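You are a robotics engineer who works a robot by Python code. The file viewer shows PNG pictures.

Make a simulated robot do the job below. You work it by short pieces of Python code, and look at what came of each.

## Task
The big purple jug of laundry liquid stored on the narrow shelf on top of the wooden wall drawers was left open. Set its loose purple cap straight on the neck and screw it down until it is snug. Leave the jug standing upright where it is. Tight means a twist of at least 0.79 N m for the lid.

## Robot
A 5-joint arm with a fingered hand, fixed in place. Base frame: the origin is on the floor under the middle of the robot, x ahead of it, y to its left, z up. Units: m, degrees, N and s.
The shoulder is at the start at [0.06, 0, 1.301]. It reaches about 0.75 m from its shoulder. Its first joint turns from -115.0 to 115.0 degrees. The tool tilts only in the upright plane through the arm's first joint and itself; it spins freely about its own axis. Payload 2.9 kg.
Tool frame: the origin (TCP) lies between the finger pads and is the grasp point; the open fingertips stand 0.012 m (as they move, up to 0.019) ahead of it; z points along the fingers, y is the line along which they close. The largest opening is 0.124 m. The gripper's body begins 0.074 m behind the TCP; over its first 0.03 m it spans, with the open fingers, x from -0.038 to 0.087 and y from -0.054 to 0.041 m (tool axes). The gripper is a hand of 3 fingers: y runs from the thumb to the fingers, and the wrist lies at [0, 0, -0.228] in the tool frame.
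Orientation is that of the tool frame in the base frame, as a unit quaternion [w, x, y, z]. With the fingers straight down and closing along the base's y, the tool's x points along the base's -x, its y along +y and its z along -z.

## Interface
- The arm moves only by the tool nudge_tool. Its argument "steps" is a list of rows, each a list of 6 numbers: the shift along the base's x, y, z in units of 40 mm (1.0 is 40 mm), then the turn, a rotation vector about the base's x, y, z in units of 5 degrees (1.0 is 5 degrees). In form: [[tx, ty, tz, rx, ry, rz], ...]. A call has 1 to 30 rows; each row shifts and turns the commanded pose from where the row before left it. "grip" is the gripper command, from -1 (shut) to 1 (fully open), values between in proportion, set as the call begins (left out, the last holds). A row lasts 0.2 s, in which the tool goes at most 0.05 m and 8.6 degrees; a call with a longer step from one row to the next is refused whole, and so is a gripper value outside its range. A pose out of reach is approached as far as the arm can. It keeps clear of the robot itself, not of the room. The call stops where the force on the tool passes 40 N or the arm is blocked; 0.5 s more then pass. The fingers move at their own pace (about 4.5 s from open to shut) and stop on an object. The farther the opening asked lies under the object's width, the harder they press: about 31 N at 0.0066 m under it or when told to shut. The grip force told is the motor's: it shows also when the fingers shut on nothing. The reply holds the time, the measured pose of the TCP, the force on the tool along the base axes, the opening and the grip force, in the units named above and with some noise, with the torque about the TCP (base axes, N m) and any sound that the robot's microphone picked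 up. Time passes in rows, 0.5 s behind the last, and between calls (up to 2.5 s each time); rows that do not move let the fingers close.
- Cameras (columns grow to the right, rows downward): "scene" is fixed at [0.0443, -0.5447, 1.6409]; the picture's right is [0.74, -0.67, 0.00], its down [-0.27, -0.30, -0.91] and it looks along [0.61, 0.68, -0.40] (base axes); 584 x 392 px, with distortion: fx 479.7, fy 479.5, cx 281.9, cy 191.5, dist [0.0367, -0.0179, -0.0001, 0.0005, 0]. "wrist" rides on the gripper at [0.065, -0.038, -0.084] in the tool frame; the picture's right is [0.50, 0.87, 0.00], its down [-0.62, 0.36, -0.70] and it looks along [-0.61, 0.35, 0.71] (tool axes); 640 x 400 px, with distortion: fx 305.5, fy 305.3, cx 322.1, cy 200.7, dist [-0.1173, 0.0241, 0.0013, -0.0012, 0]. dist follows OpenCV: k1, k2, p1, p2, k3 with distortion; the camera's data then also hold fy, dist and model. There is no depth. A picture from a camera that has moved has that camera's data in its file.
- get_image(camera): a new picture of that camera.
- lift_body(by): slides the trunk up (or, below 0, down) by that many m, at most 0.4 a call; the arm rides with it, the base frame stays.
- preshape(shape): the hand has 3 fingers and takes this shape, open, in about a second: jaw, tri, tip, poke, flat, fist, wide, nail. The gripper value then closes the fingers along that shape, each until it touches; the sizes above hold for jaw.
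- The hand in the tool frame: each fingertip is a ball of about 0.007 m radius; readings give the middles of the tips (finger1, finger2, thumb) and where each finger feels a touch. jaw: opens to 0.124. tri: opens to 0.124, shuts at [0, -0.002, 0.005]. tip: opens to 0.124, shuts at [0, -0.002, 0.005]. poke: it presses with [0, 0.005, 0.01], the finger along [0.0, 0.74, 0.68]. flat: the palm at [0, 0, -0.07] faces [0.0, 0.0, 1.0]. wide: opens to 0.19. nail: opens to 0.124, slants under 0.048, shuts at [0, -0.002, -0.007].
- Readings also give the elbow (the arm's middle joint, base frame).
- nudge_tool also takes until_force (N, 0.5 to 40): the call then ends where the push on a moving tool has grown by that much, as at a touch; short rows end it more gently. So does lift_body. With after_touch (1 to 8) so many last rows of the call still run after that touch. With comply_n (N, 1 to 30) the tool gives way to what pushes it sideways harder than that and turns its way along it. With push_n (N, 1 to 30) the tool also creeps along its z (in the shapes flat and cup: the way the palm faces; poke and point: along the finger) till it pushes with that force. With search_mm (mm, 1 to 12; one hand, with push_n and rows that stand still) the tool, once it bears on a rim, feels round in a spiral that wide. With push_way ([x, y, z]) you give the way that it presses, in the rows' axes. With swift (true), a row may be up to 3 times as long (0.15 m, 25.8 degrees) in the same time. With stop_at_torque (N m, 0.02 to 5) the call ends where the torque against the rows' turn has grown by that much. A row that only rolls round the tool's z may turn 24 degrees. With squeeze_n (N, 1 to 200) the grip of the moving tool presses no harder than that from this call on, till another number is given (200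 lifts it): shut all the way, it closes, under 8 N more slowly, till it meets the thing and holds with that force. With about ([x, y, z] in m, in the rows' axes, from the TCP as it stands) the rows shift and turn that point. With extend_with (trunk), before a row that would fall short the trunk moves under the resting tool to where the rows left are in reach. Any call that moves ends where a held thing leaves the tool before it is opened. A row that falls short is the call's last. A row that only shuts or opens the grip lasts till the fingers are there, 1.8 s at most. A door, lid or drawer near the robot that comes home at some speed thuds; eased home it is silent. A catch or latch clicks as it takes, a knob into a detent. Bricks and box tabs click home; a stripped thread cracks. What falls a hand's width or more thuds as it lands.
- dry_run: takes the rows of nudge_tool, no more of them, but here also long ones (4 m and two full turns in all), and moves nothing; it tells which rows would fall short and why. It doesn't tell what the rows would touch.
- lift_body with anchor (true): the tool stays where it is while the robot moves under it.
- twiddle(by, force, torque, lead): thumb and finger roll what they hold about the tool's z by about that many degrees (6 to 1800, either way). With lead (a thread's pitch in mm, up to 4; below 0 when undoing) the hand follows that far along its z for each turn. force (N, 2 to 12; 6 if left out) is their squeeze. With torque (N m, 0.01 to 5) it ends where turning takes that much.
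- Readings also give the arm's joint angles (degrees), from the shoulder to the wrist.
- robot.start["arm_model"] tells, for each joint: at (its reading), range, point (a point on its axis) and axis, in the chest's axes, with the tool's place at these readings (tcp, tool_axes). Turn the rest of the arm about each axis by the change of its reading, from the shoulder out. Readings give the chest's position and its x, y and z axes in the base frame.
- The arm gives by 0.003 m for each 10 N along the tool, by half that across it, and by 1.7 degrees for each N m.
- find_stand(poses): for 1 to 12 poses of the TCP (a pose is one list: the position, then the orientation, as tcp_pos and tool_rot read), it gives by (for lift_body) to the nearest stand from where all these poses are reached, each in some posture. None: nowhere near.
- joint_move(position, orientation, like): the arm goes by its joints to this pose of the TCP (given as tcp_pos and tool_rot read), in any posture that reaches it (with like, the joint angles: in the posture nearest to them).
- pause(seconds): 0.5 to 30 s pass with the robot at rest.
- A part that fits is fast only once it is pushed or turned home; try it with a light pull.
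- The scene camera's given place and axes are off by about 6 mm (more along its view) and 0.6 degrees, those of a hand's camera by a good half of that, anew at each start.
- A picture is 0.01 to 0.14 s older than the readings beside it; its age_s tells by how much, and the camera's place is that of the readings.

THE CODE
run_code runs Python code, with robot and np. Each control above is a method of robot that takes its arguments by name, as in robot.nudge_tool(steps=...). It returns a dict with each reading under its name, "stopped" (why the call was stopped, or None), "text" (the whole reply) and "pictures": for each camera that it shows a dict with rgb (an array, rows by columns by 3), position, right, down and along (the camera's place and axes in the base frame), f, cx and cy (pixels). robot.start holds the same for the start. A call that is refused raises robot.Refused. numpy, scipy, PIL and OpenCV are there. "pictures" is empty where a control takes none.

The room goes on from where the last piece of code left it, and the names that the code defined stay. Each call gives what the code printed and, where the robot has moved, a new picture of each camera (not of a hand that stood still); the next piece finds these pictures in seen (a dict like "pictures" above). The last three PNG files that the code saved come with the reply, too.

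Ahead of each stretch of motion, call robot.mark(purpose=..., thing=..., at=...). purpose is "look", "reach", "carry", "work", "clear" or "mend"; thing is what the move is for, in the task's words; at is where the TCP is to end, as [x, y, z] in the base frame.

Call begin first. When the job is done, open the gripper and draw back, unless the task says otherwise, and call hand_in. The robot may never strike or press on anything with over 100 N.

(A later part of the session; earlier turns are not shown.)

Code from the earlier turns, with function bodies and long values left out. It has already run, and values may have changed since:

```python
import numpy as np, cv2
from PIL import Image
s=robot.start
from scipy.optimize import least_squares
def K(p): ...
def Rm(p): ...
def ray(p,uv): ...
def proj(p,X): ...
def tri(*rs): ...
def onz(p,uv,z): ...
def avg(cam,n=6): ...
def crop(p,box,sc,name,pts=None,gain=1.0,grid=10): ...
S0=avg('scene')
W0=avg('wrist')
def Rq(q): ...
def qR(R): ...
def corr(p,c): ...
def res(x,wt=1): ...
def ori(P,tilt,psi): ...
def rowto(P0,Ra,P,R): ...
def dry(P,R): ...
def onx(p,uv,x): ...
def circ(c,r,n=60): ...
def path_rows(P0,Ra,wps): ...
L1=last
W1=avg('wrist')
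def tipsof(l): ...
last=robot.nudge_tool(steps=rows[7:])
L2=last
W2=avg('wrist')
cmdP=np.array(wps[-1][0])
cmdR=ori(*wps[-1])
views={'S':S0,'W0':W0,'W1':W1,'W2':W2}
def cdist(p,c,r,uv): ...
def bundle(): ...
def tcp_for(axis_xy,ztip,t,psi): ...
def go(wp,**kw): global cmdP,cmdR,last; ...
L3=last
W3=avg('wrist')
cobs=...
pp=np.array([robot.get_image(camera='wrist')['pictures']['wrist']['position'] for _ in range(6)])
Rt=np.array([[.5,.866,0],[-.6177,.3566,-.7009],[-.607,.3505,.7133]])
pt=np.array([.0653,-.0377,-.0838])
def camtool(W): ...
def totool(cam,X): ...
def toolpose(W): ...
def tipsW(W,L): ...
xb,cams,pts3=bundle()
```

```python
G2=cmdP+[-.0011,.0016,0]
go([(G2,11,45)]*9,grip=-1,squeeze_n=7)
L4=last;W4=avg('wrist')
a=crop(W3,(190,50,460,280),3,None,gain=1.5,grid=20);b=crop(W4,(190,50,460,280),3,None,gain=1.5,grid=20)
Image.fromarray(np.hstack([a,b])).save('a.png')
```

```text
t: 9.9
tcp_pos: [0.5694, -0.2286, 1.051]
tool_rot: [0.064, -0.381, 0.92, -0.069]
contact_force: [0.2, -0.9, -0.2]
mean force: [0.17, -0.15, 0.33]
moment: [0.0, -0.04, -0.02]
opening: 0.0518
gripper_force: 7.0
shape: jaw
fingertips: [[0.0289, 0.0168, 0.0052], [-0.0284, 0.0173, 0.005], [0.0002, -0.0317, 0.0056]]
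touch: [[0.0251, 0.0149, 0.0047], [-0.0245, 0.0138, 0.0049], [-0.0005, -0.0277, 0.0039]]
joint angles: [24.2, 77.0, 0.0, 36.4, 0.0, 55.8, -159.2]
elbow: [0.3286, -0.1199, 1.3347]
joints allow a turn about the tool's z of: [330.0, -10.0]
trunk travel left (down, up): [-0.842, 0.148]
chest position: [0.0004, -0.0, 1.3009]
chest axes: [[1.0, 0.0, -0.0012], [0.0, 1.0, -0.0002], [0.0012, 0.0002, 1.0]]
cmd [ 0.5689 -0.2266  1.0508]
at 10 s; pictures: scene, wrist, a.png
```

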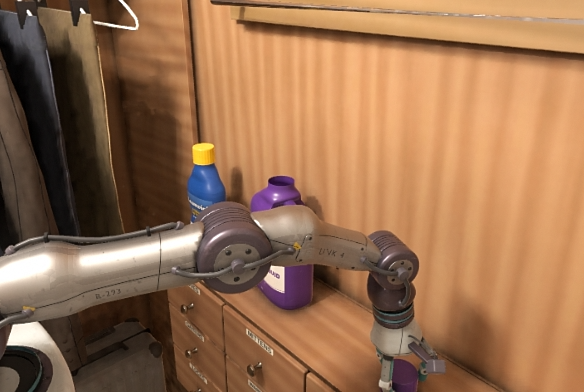

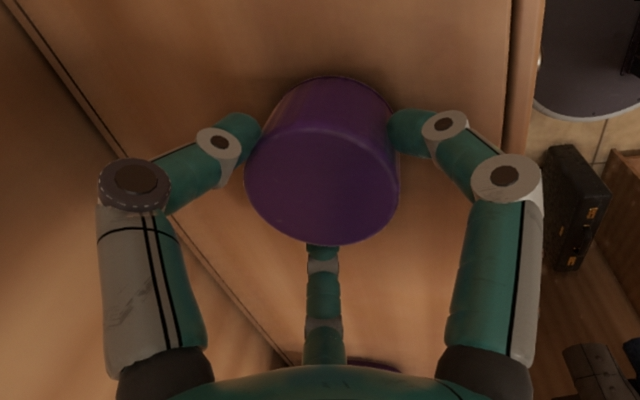

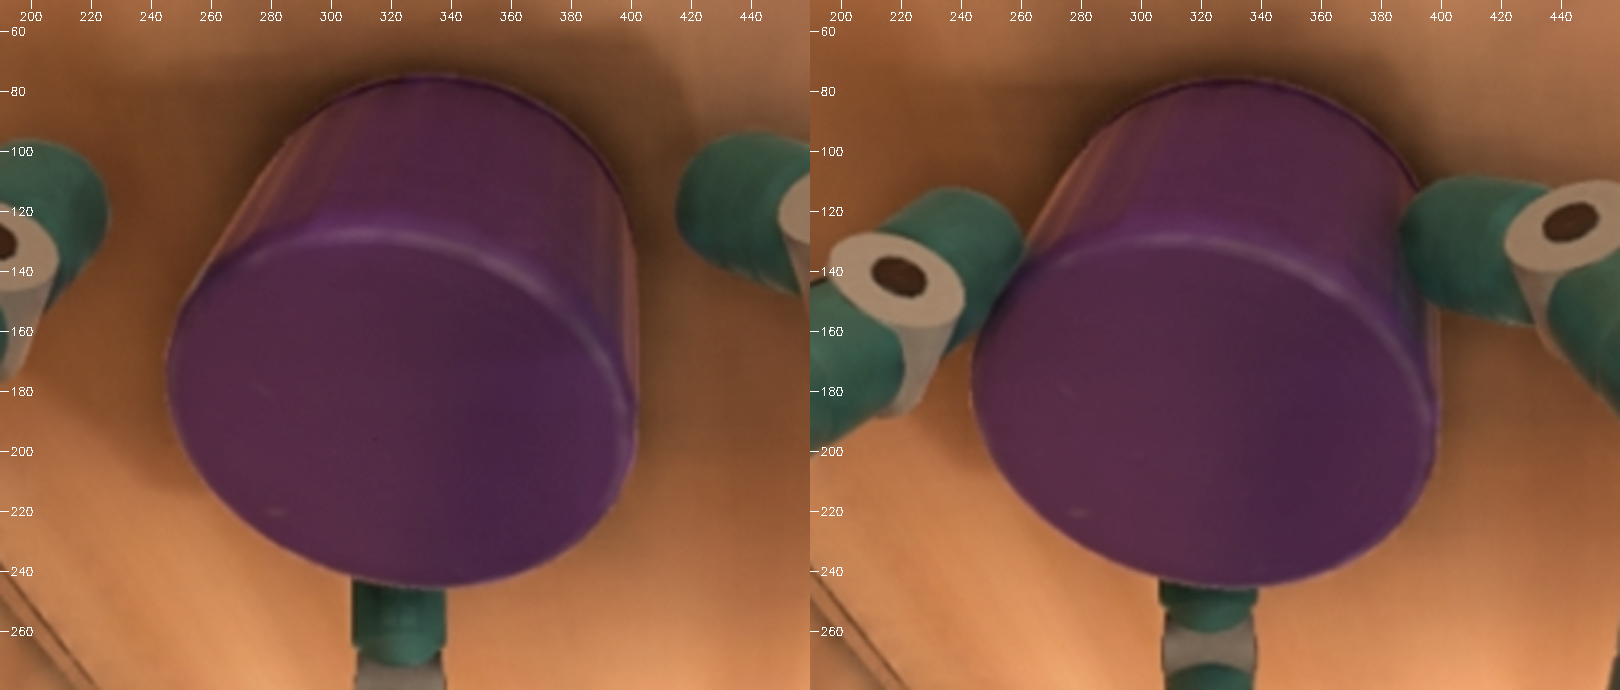

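```python
azc=np.degrees(np.arctan2(cmdP[1],cmdP[0]-.06))
def psi_of(P,spin=0): return 45+np.degrees(np.arctan2(P[1],P[0]-.06))-azc-spin
robot.mark(purpose='carry',thing='purple cap to the neck of the jug',at=[.608,.1035,1.29])
last=robot.lift_body(by=0.147);print(last['text'])
cmdP=cmdP+[0,0,.147]
L5=last;W5=avg('wrist');S5=avg('scene')
def pol(r,az,z):return np.array([.06+r*np.cos(np.radians(az)),r*np.sin(np.radians(az)),z])
for r in(.50,.52,.54,.557):
  for az in(-6,-3,0,3):
    P=pol(r,az,1.318);R=ori(P,11,psi_of(P))
    uv=proj(camtool(W3),R.inv().apply(circ(xb[12:15],.0253)-P));print(r,az,uv.min(0).round(),uv.max(0).round())
```

```text
t: 12.3
tcp_pos: [0.5696, -0.2291, 1.1969]
tool_rot: [0.064, -0.381, 0.92, -0.069]
contact_force: [-0.1, 0.9, -0.1]
moment: [0.02, 0.0, 0.01]
opening: 0.0518
gripper_force: 7.3
shape: jaw
fingertips: [[0.0289, 0.0168, 0.0052], [-0.0284, 0.0173, 0.005], [0.0002, -0.0317, 0.0056]]
touch: [[0.0246, 0.015, 0.0043], [-0.0253, 0.0144, 0.0052], [-0.0008, -0.028, 0.0042]]
joint angles: [24.2, 76.7, 0.0, 36.9, 0.0, 55.5, -159.2]
elbow: [0.3304, -0.1217, 1.4841]
trunk travel left (down, up): [-0.989, 0.001]
chest position: [0.0017, 0.0004, 1.4469]
chest axes: [[1.0, 0.0, -0.0013], [0.0, 1.0, -0.0001], [0.0013, 0.0001, 1.0]]
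0.5 -6 [235. 260.] [292. 295.]
0.5 -3 [223. 236.] [286. 276.]
0.5 0 [212. 207.] [280. 255.]
0.5 3 [202. 171.] [275. 229.]
0.52 -6 [257. 267.] [315. 301.]
0.52 -3 [248. 242.] [311. 282.]
0.52 0 [239. 214.] [307. 261.]
0.52 3 [230. 179.] [306. 236.]
0.54 -6 [280. 273.] [339. 306.]
0.54 -3 [272. 249.] [336. 288.]
0.54 0 [265. 221.] [335. 267.]
0.54 3 [260. 187.] [336. 243.]
0.557 -6 [299. 278.] [358. 310.]
0.557 -3 [293. 255.] [358. 293.]
0.557 0 [288. 227.] [359. 273.]
0.557 3 [285. 193.] [363. 249.]
at 12 s; pictures: scene, wrist
```

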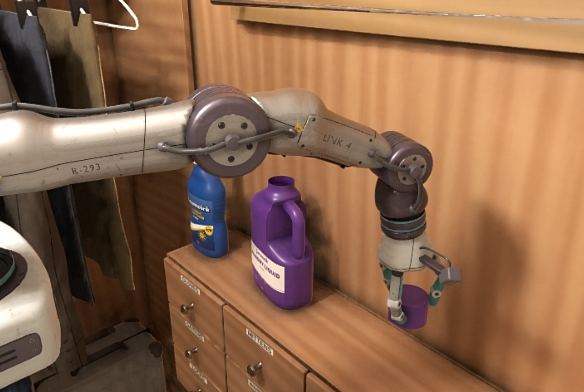

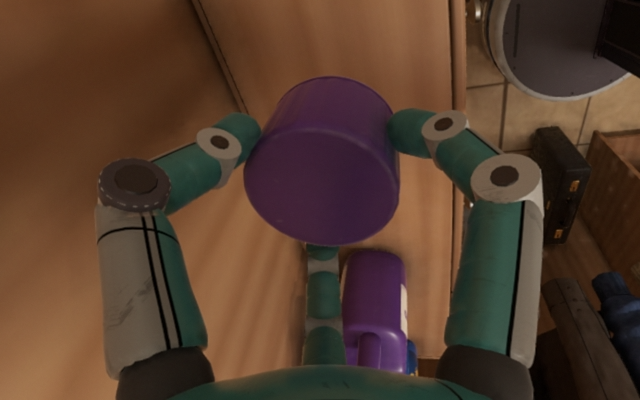

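```python
r0=np.hypot(cmdP[0]-.06,cmdP[1]);z0=cmdP[2]
wp=[]
for u in(.06,.16,.28,.4,.52,.64,.76,.87,.95,1):
    P=pol(r0+(.553-r0)*u-.012*np.sin(np.pi*u),azc+(-2.5-azc)*u,z0+(1.314-z0)*(1-(1-u)**2));wp.append((P,11,psi_of(P)))
d=robot.dry_run(steps=path_rows(cmdP,cmdR,wp))['text'];print(d)
if d.startswith('every'):
    go(wp)
    L6=last;W6=avg('wrist');S6=avg('scene')
    crop(W6,(270,225,380,315),9,'a.png',gain=1.5,pts=proj(corr(W6,xb[6:12]),circ(xb[12:15],.0253)))
    crop(S6,(230,0,420,230),4,'b.png',pts=proj(cams['S'],tipsof(L6)),grid=20)
```

```text
every row is in reach
fingertips at the last pose, as now bent (base frame): [[0.587, -0.045, 1.304], [0.61, 0.008, 1.308], [0.642, -0.038, 1.314]]
t: 14.7
tcp_pos: [0.6139, -0.0238, 1.3159]
tool_rot: [0.076, -0.547, 0.832, -0.055]
contact_force: [-1.0, -0.6, -0.4]
moment: [0.02, -0.03, 0.01]
opening: 0.0522
gripper_force: 7.2
shape: jaw
fingertips: [[0.0289, 0.0168, 0.0052], [-0.0284, 0.0173, 0.005], [0.0002, -0.0317, 0.0056]]
touch: [[0.0238, 0.0153, 0.0051], [-0.0247, 0.0153, 0.0053], [-0.0011, -0.0272, 0.0043]]
joint angles: [2.6, 65.4, 0.0, 32.5, 0.0, 71.2, -159.2]
elbow: [0.342, -0.0151, 1.5417]
joints allow a turn about the tool's z of: [330.0, -10.0]
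trunk travel left (down, up): [-0.989, 0.001]
chest position: [0.002, 0.0022, 1.4469]
chest axes: [[1.0, 0.0, -0.0015], [0.0, 1.0, -0.0011], [0.0015, 0.0011, 1.0]]
cmd [ 0.6125 -0.0241  1.314 ]
at 15 s; pictures: scene, wrist, a.png, b.png
```

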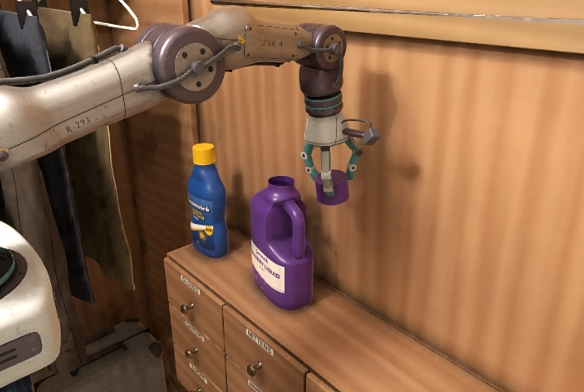

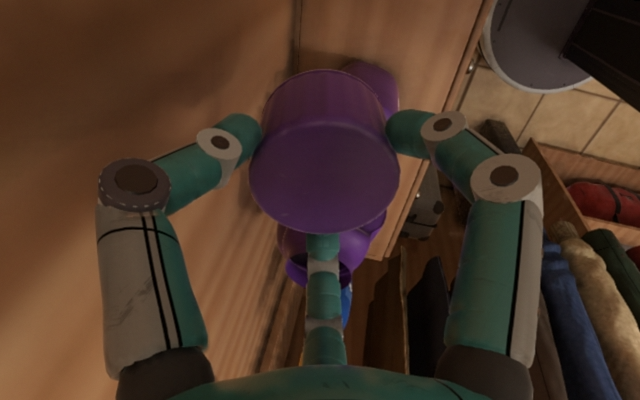

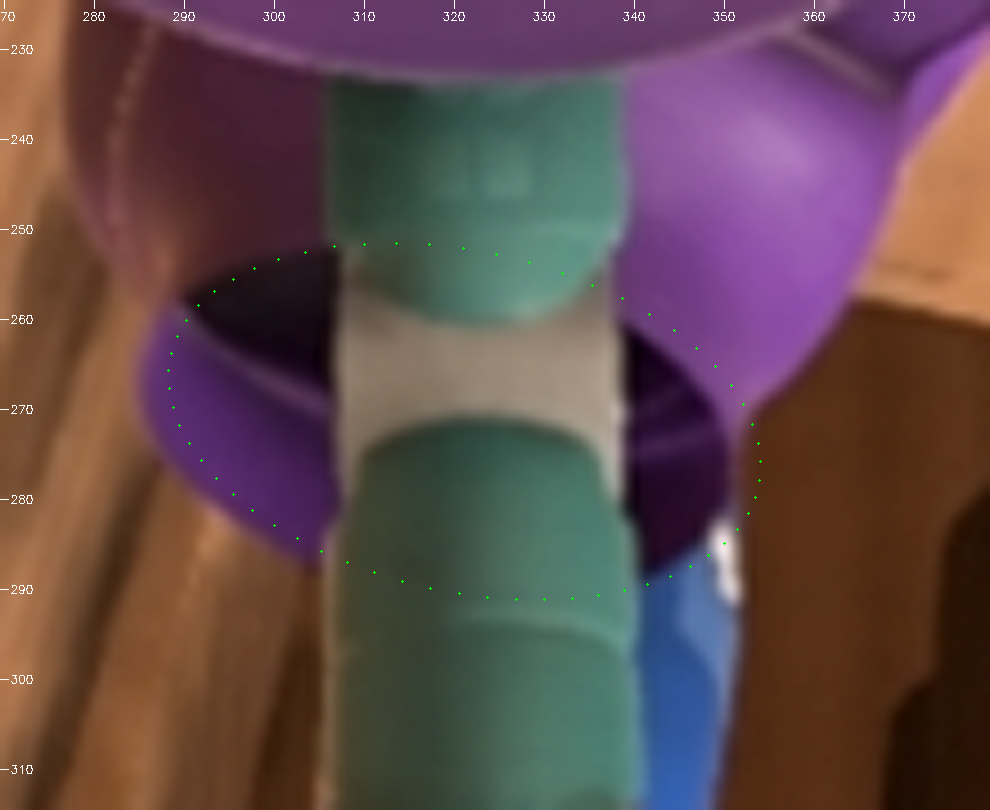

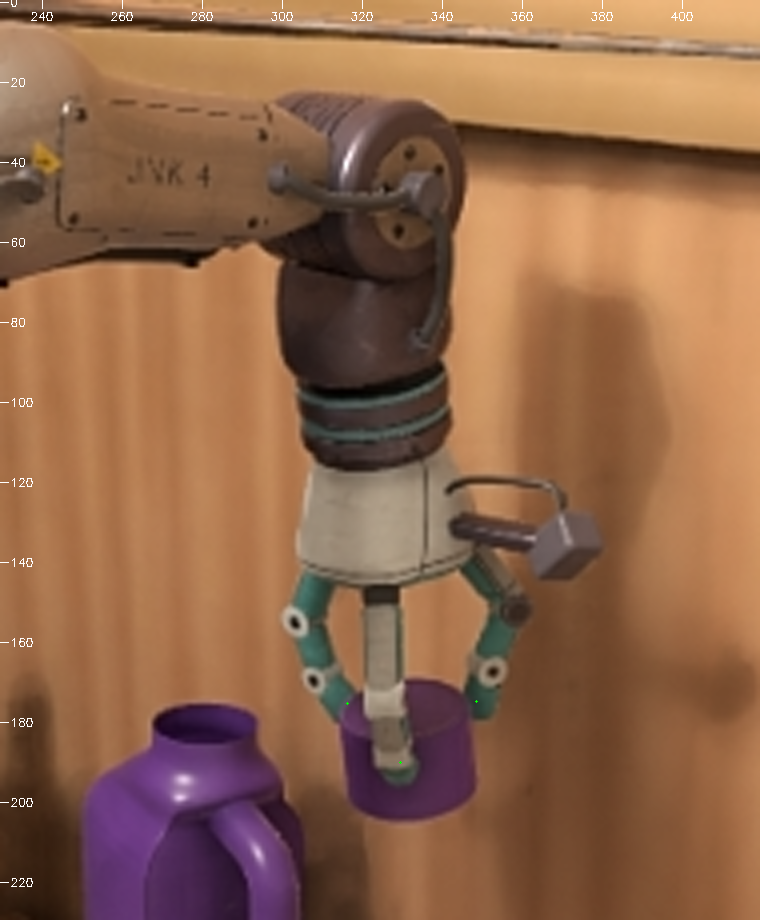

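```python
a=crop(W5,(225,55,425,260),4,None,gain=1.8,grid=20);b=crop(W6,(225,55,425,260),4,None,gain=1.8,grid=20)
Image.fromarray(np.hstack([a,b])).save('a.png')
W6b=avg('wrist');S6b=avg('scene')
crop(W6b,(235,55,415,245),6,'b.png',gain=2)
crop(S6b,(260,155,365,215),12,'c.png',gain=1.3)
print(np.abs(W6b['rgb'].astype(float)-W6['rgb']).mean(),W6b['position'],W6['position'])
```

```text
3.8905260416666665 [ 0.6065 -0.0974  1.4006] [ 0.6065 -0.0974  1.4006]
at 15 s; pictures: a.png, b.png, c.png
```

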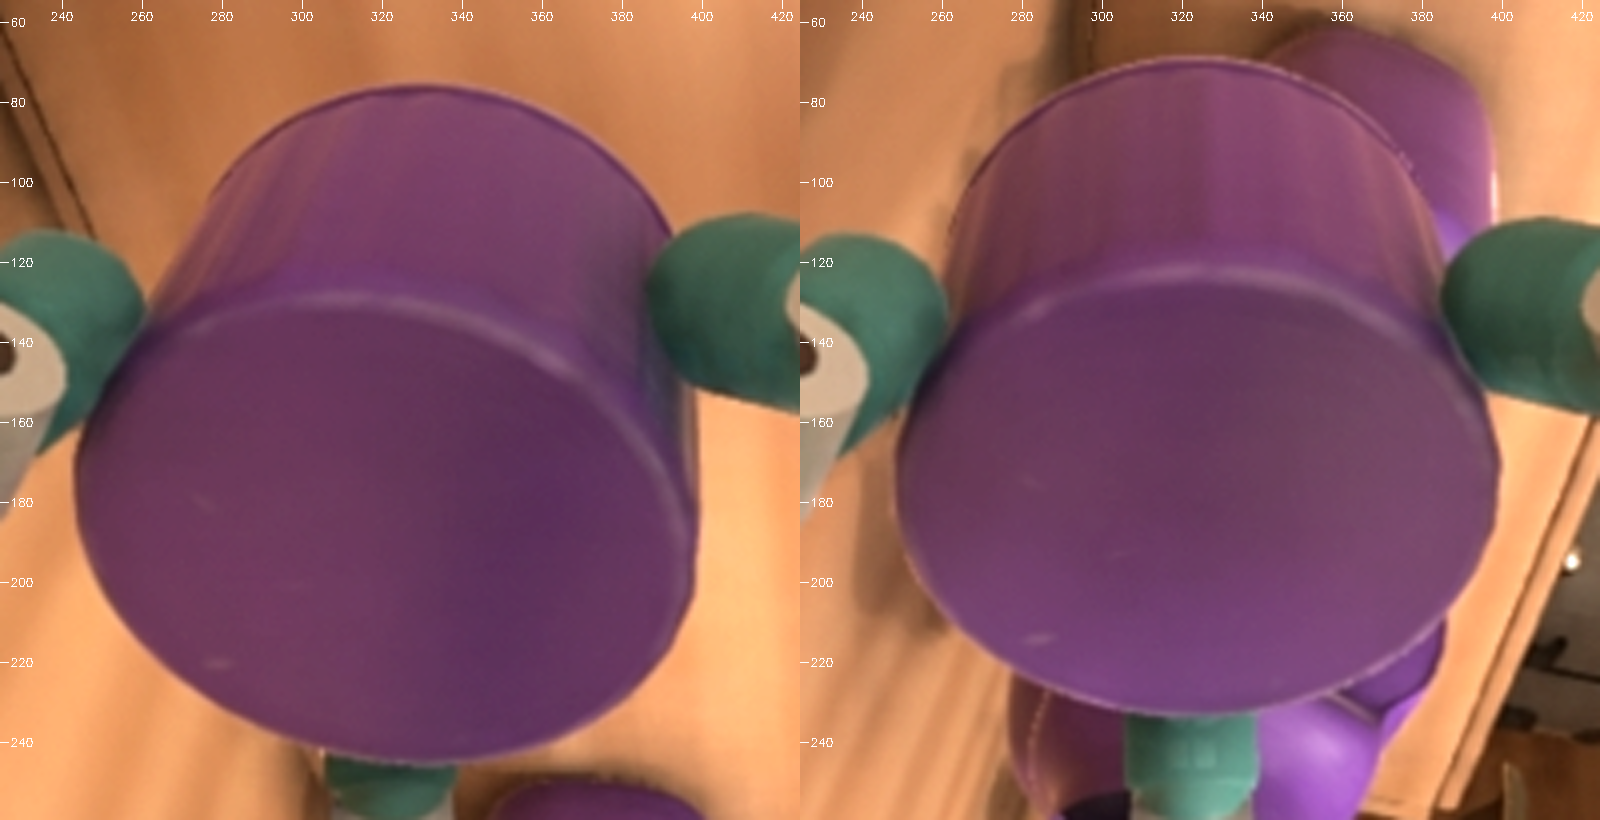

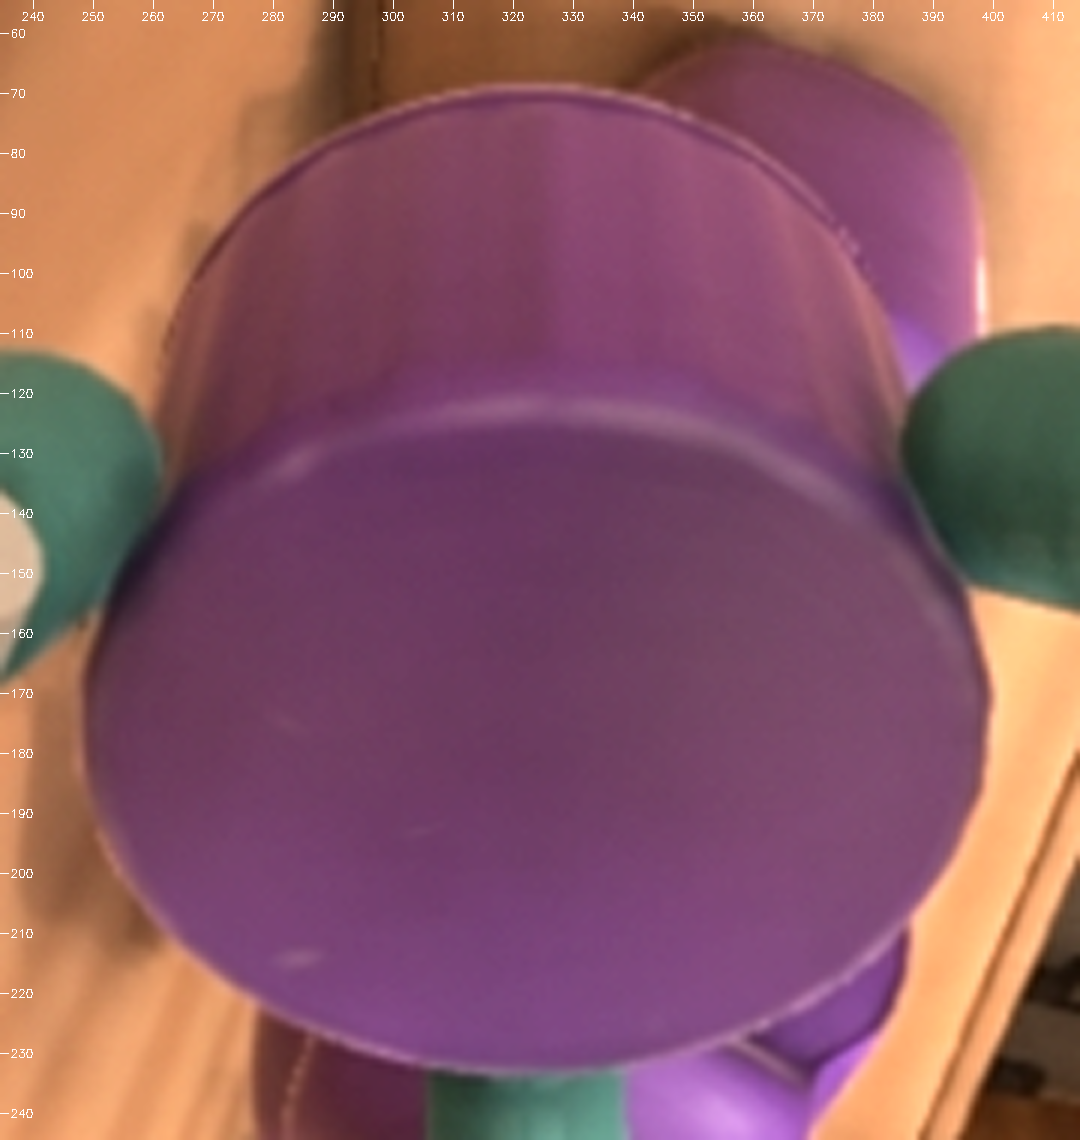

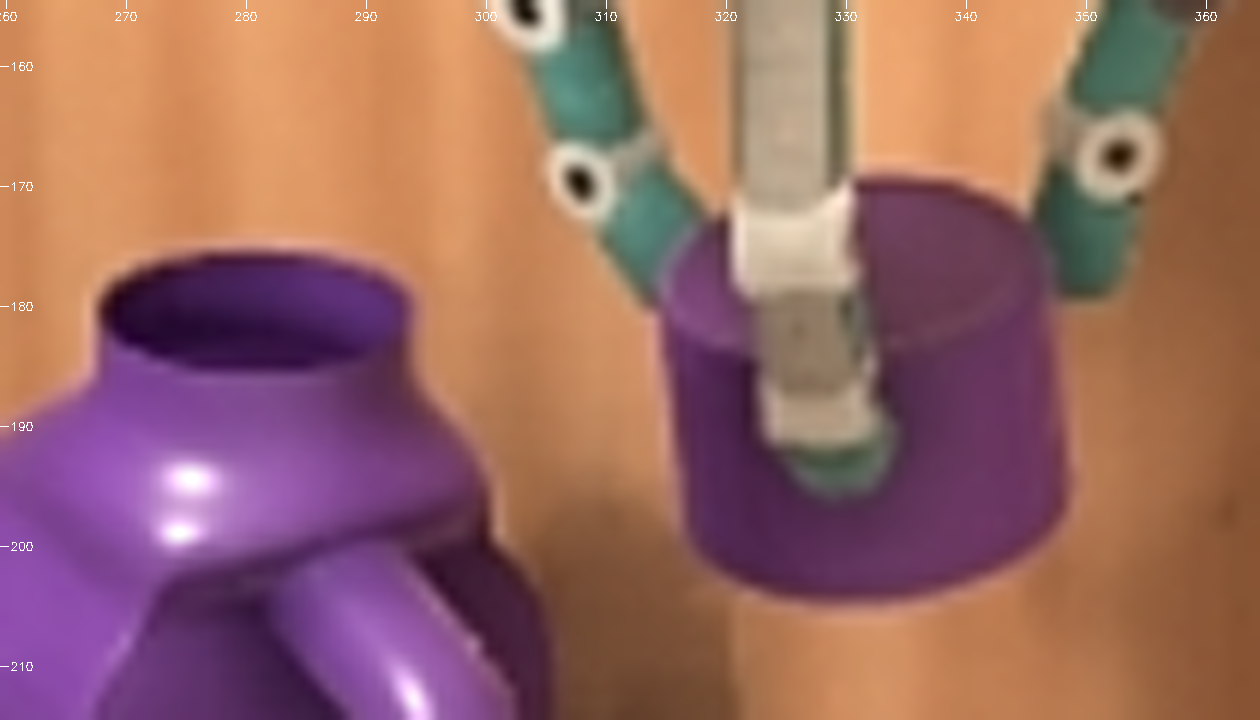

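```python
views['W6']=W6
cobs+=[('W6','neck',[(285,266),(290,257.3),(298,253.3),(305,252),(288,275),(295,282),(304,287.3),(340,260.5),(347,266),(351.3,276),(349,283.5),(342,288.5)])]
xb,cams,pts3=bundle()
def circ3(c,ax,r,n=120):
    ax=ax/np.linalg.norm(ax);e1=np.cross([0,1,0],ax);e1/=np.linalg.norm(e1);e2=np.cross(ax,e1)
    a=np.linspace(0,2*np.pi,n,endpoint=False);return c+r*(np.outer(np.cos(a),e1)+np.outer(np.sin(a),e2))
def pdist(q,uv):
    uv=np.array(uv,float);q2=np.roll(q,-1,0);m=(q+q2)/2
    i=np.argmin(((uv[:,None]-m[None])**2).sum(2),1);t=q2[i]-q[i];t/=np.linalg.norm(t,axis=1)[:,None];d=uv-q[i]
    return t[:,0]*d[:,1]-t[:,1]*d[:,0]
def fitcap(cam,top,bot,x0=(0,0,-.005,0,0),sg=1):
    def f(x):
        ax=np.array([x[3],x[4],sg]);ax/=np.linalg.norm(ax)
        return np.r_[pdist(proj(cam,circ3(x[:3],ax,xb[19])),top),pdist(proj(cam,circ3(x[:3]+ax*xb[20],ax,xb[19])),bot)]
    r=least_squares(f,x0,x_scale=[.001]*3+[.02]*2);x=r.x;ax=np.array([x[3],x[4],sg]);ax/=np.linalg.norm(ax)
    print('rms',np.sqrt(np.mean(r.fun**2)).round(2),'top',x[:3].round(4),'axis',ax.round(3),'deg',np.degrees(np.arccos(abs(ax[2]))).round(1));return x[:3],ax
ct=camtool(W6)
c5,a5=fitcap(ct,[(243,171),(250,198),(270,223),(300,240.5),(330,245.5),(360,241),(385,226),(399,192),(392,163),(372,141),(345,128),(312,121.5),(280,126),(256,142)],[(285,93),(300,82.5),(330,75),(355,79),(375,91),(390,109)])
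c6,a6=fitcap(ct,[(248.3,174),(252,196),(266,214),(290,227.5),(322,233.7),(352,229.5),(376,216),(392,199),(399.7,172),(394,149),(378,130),(352,119),(324,115.5),(296,120),(270,133),(254,152)],[(266,102),(275,88),(290,77),(306,70.7),(324,68.5),(342,71),(358,78),(372,90),(381,105)])
for L,c,a in((L5,c5,a5),(L6,c6,a6)):
    R=Rq(L['tool_rot']);print('base axis',R.apply(a).round(3),'top',(L['tcp_pos']+R.apply(c)).round(4),'bottom',(L['tcp_pos']+R.apply(c+a*.039)).round(4))
pts=L6['tcp_pos']+R.apply(np.vstack([circ3(c6,a6,.028,40),circ3(c6+a6*.039,a6,.028,40)]))
crop(S6b,(260,155,365,215),12,'c.png',gain=1.3,pts=proj(cams['S'],np.vstack([pts,circ(xb[12:15],xb[15],40)])))
```

```text
cost 49.15209634033492 159
S [-0.0033  0.0031  0.0077] [-0.58 -0.37 -0.12] W [-0.0011  0.0034  0.002 ] [0.28 0.34 0.58] [0.0003 0.0004 0.0004]
neck [0.6103 0.1043 1.2704 0.0255] [0.0008 0.001  0.001  0.0002] 0.5601475087228449
cap [ 0.5707 -0.2285  1.056   0.028   0.0387] [0.0006 0.0006 0.0009 0.0002 0.0005] 0.5595132470388279
rms 0.68 top [-0.0022 -0.0005 -0.0058] axis [0.061 0.162 0.985] deg 10.0
rms 0.59 top [-0.0015  0.0015 -0.0004] axis [-0.    -0.008  1.   ] deg 0.4
base axis [ 0.012 -0.007 -1.   ] top [ 0.5705 -0.2274  1.2028] bottom [ 0.571  -0.2277  1.1638]
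base axis [ 0.194 -0.011 -0.981] top [ 0.6131 -0.0218  1.3162] bottom [ 0.6206 -0.0223  1.2779]
at 15 s; pictures: c.png
```

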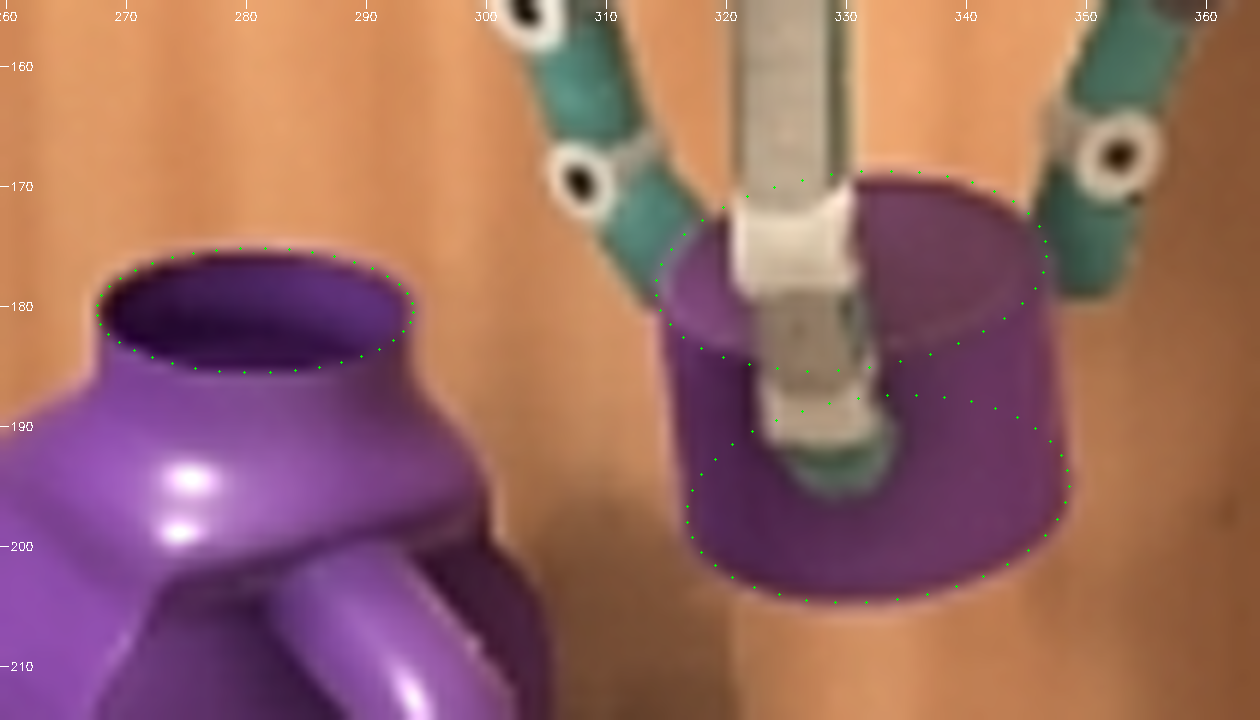

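```python
R6=Rq(L6['tool_rot'])
neck_t=totool(cams['W6'],xb[12:15])[0]
Ncmd=cmdP+R6.apply(neck_t)   # neck in command coordinates
print(Ncmd,xb[12:15],toolpose(W6)[0],np.degrees((R6*cmdR.inv()).as_rotvec()))
bt=c6+a6*.039
Pn=Ncmd.copy()
for _ in range(3): Pn=Ncmd+[0,0,.0135]-ori(Pn,10.5,psi_of(Pn)).apply(bt)
print(Pn)
r0=np.hypot(cmdP[0]-.06,cmdP[1]);z0=cmdP[2];r1=np.hypot(Pn[0]-.06,Pn[1]);az1=np.degrees(np.arctan2(Pn[1],Pn[0]-.06))
wp=[]
for u in(.04,.12,.22,.34,.46,.58,.70,.81,.9,.96,1):
    P=pol(r0+(r1-r0)*u,-2.5+(az1+2.5)*u,z0+(Pn[2]-z0)*min(1,2*u));wp.append((P,11-.5*u,psi_of(P)))
d=robot.dry_run(steps=path_rows(cmdP,cmdR,wp))['text'];print(d)
if d.startswith('every'):
    go(wp,squeeze_n=11)
    L7=last;W7=avg('wrist');S7=avg('scene')
    crop(W7,(235,30,415,245),5,'a.png',gain=1.8,pts=proj(corr(W7,xb[6:12]),circ(xb[12:15],.0255)))
    crop(S7,(240,130,325,210),12,'b.png',gain=1.3,pts=proj(cams['S'],circ(xb[12:15],.0255,40)))
```

```text
[0.60920603 0.10392512 1.26930914] [0.61034231 0.10434834 1.27037469] [ 0.61392461 -0.02338899  1.31589425] [-0.02887327  0.23668791  0.13481837]
[0.60315219 0.10094015 1.32082627]
every row is in reach
fingertips at the last pose, as now bent (base frame): [[0.583, 0.075, 1.311], [0.593, 0.132, 1.314], [0.635, 0.094, 1.321]]
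t: 17.5
tcp_pos: [0.6019, 0.0998, 1.3236]
tool_rot: [0.08, -0.639, 0.764, -0.045]
contact_force: [0.1, -4.6, 8.7]
moment: [0.13, 0.03, 0.02]
opening: 0.0524
gripper_force: 10.9
shape: jaw
fingertips: [[0.0289, 0.0168, 0.0052], [-0.0277, 0.0162, 0.0042], [0.0002, -0.0317, 0.0056]]
touch: [[0.0251, 0.0156, 0.0054], [-0.0283, 0.0135, 0.0064], [-0.0014, -0.0278, 0.0052]]
joint angles: [-10.5, 65.2, 0.0, 31.3, 0.0, 73.0, -159.2]
elbow: [0.3364, 0.0526, 1.5412]
joints allow a turn about the tool's z of: [330.0, -10.0]
trunk travel left (down, up): [-0.989, 0.001]
chest position: [0.0002, -0.0006, 1.4471]
chest axes: [[1.0, 0.0, -0.0003], [0.0, 1.0, 0.0002], [0.0003, -0.0002, 1.0]]
cmd [0.6032 0.1009 1.3208]
at 17 s; pictures: scene, wrist, a.png, b.png
```

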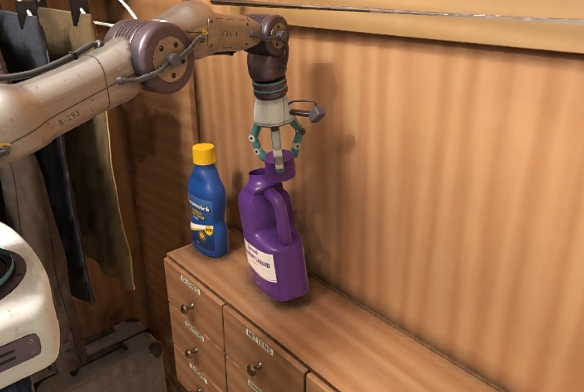

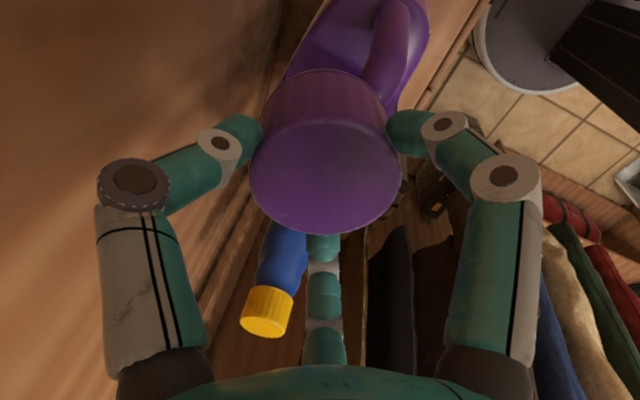

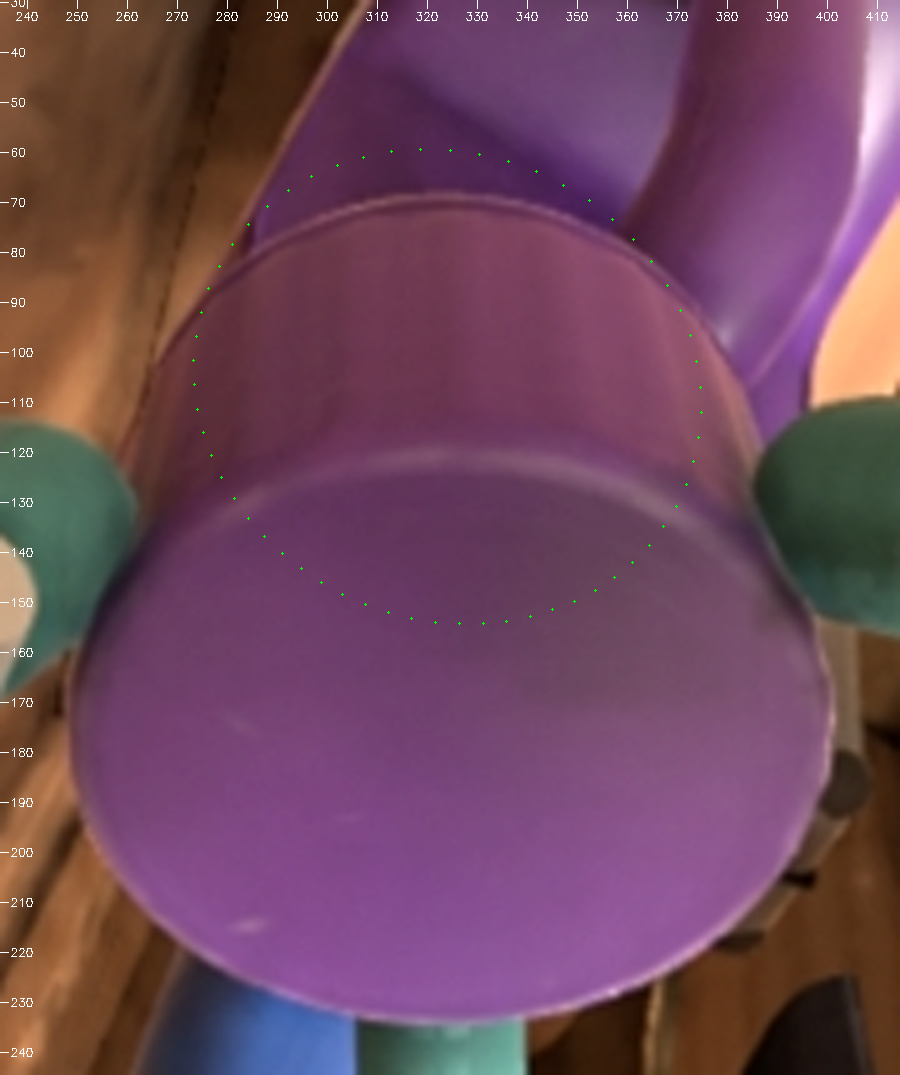

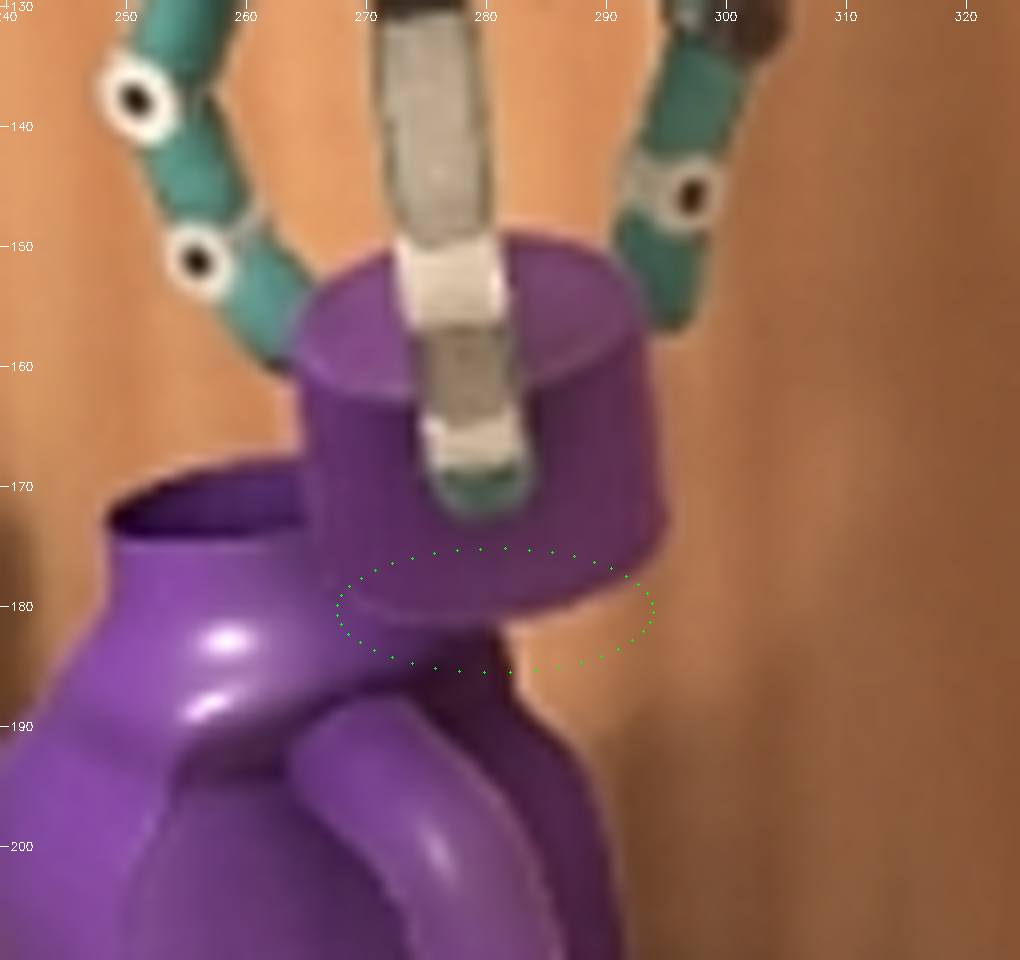

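```python
azb=az1-np.degrees(.064/r1)
Pb=pol(r1,azb,cmdP[2])
robot.mark(purpose='mend',thing='purple jug, ease it back upright',at=Pb.tolist())
wp=[]
for u in np.linspace(0,1,15)[1:]:
    P=pol(r1,az1+(azb-az1)*u,Pb[2]);wp.append((P,10.5,psi_of(P)))
go(wp)
L8=last;W8=avg('wrist');S8=avg('scene')
a=crop(S0,(230,140,340,320),5,None,gain=1.2);b=crop(S8,(230,140,340,320),5,None,gain=1.2,pts=proj(cams['S'],circ(xb[12:15],.0255,40)))
Image.fromarray(np.hstack([a,b])).save('a.png')
```

```text
t: 21.6
tcp_pos: [0.6121, 0.0381, 1.319]
tool_rot: [0.076, -0.594, 0.799, -0.048]
contact_force: [-0.9, -0.2, -0.1]
moment: [-0.01, 0.04, 0.01]
opening: 0.0518
gripper_force: 11.2
shape: jaw
fingertips: [[0.0278, 0.0169, 0.0048], [-0.029, 0.0168, 0.0053], [-0.0003, -0.0311, 0.005]]
touch: [[0.0245, 0.0151, 0.0057], [-0.0244, 0.0153, 0.0051], [-0.0008, -0.0268, 0.0049]]
joint angles: [-3.7, 65.8, 0.0, 30.5, 0.0, 73.3, -159.4]
elbow: [0.3409, 0.019, 1.5353]
joints allow a turn about the tool's z of: [330.0, -10.0]
trunk travel left (down, up): [-0.989, 0.001]
chest position: [0.0027, 0.0013, 1.4464]
chest axes: [[1.0, 0.0, -0.0013], [0.0, 1.0, -0.0012], [0.0013, 0.0012, 1.0]]
cmd [0.6112 0.0375 1.3208]
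at 22 s; pictures: scene, wrist, a.png
```

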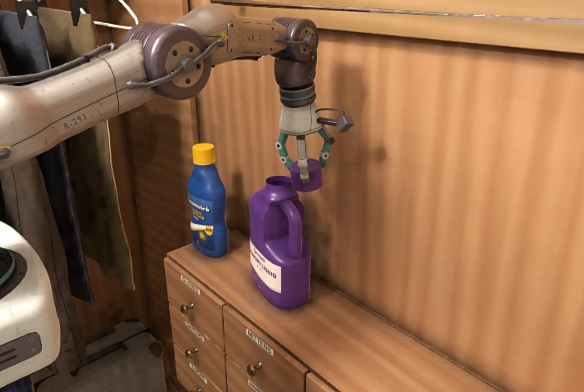

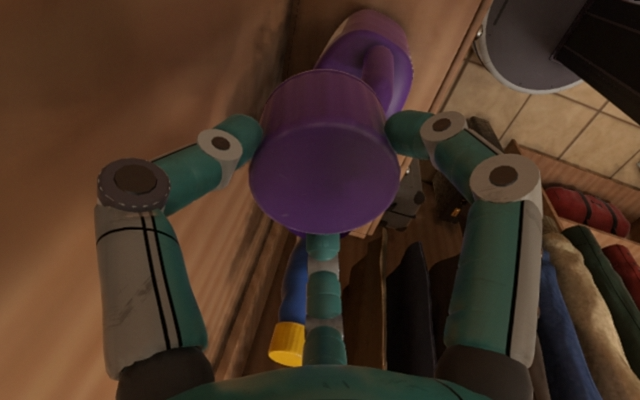

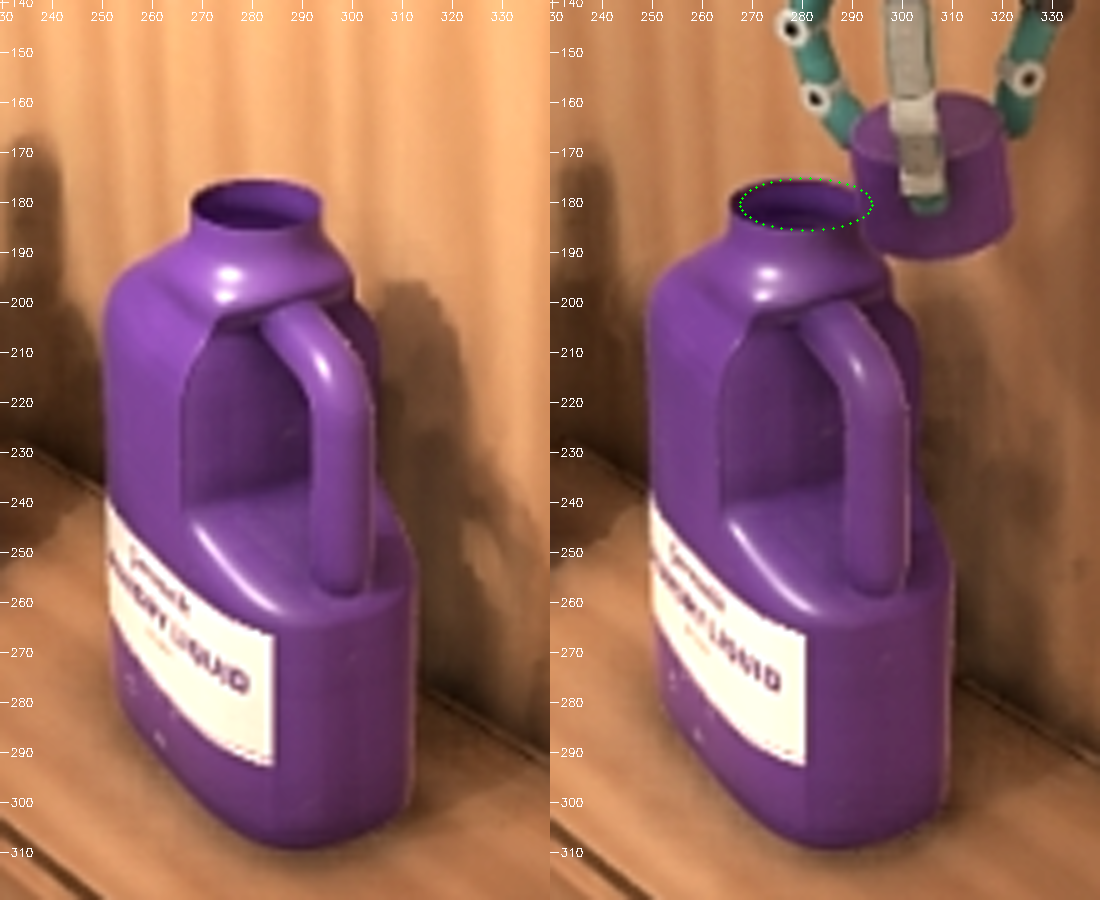

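```python
def shift(pa,pb,box,m=6):
    x0,y0,x1,y1=box;k=8
    def pre(p,b):
        im=p['rgb'][b[1]:b[3],b[0]:b[2]].astype(np.float32);return cv2.resize(im,None,fx=k,fy=k,interpolation=cv2.INTER_CUBIC)
    r=cv2.matchTemplate(pre(pb,(x0-m,y0-m,x1+m,y1+m)),pre(pa,box),cv2.TM_CCOEFF_NORMED)
    _,v,_,l=cv2.minMaxLoc(r);return np.array(l)/k-m,round(v,3)
Sc=cams['S']
for n,box,X in[('neck',(263,172,288,190),xb[12:15]),('lt',(277,261,290,273),pts3['lt']),('lb',(277,286,290,298),pts3['lb']),('lab left',(248,236,262,266),np.array([.575,.14,1.11])),('yellow',(190,140,216,168),pts3['yellow'])]:
    d,v=shift(S0,S8,box);u=proj(Sc,X)[0];print(n,d,v,(onz(Sc,u+d,X[2])-X).round(4))
d,_=shift(S0,S8,(263,172,288,190));N2=onz(Sc,proj(Sc,xb[12:15])[0]+d,xb[14]);print(N2)
crop(W8,(230,0,430,260),4,'a.png',gain=2,pts=proj(corr(W8,xb[6:12]),circ(N2,.0255)))
crop(S8,(255,155,330,205),14,'b.png',gain=1.3,pts=proj(Sc,circ(N2,.0255,40)))
crop(S7,(170,0,380,130),5,'c.png',gain=1.2)
```

```text
neck [-2.125 -0.125] 0.99 [-0.0027  0.0032  0.    ]
lt [-3.5  -0.25] 0.992 [-0.0045  0.0051  0.    ]
lb [-3.375 -0.125] 0.989 [-0.0047  0.0047  0.    ]
lab left [-1.5    0.125] 0.969 [-0.0026  0.0017  0.    ]
yellow [0. 0.] 0.97 [-0. -0.  0.]
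[0.60766842 0.10754657 1.27037469]
at 22 s; pictures: a.png, b.png, c.png
```

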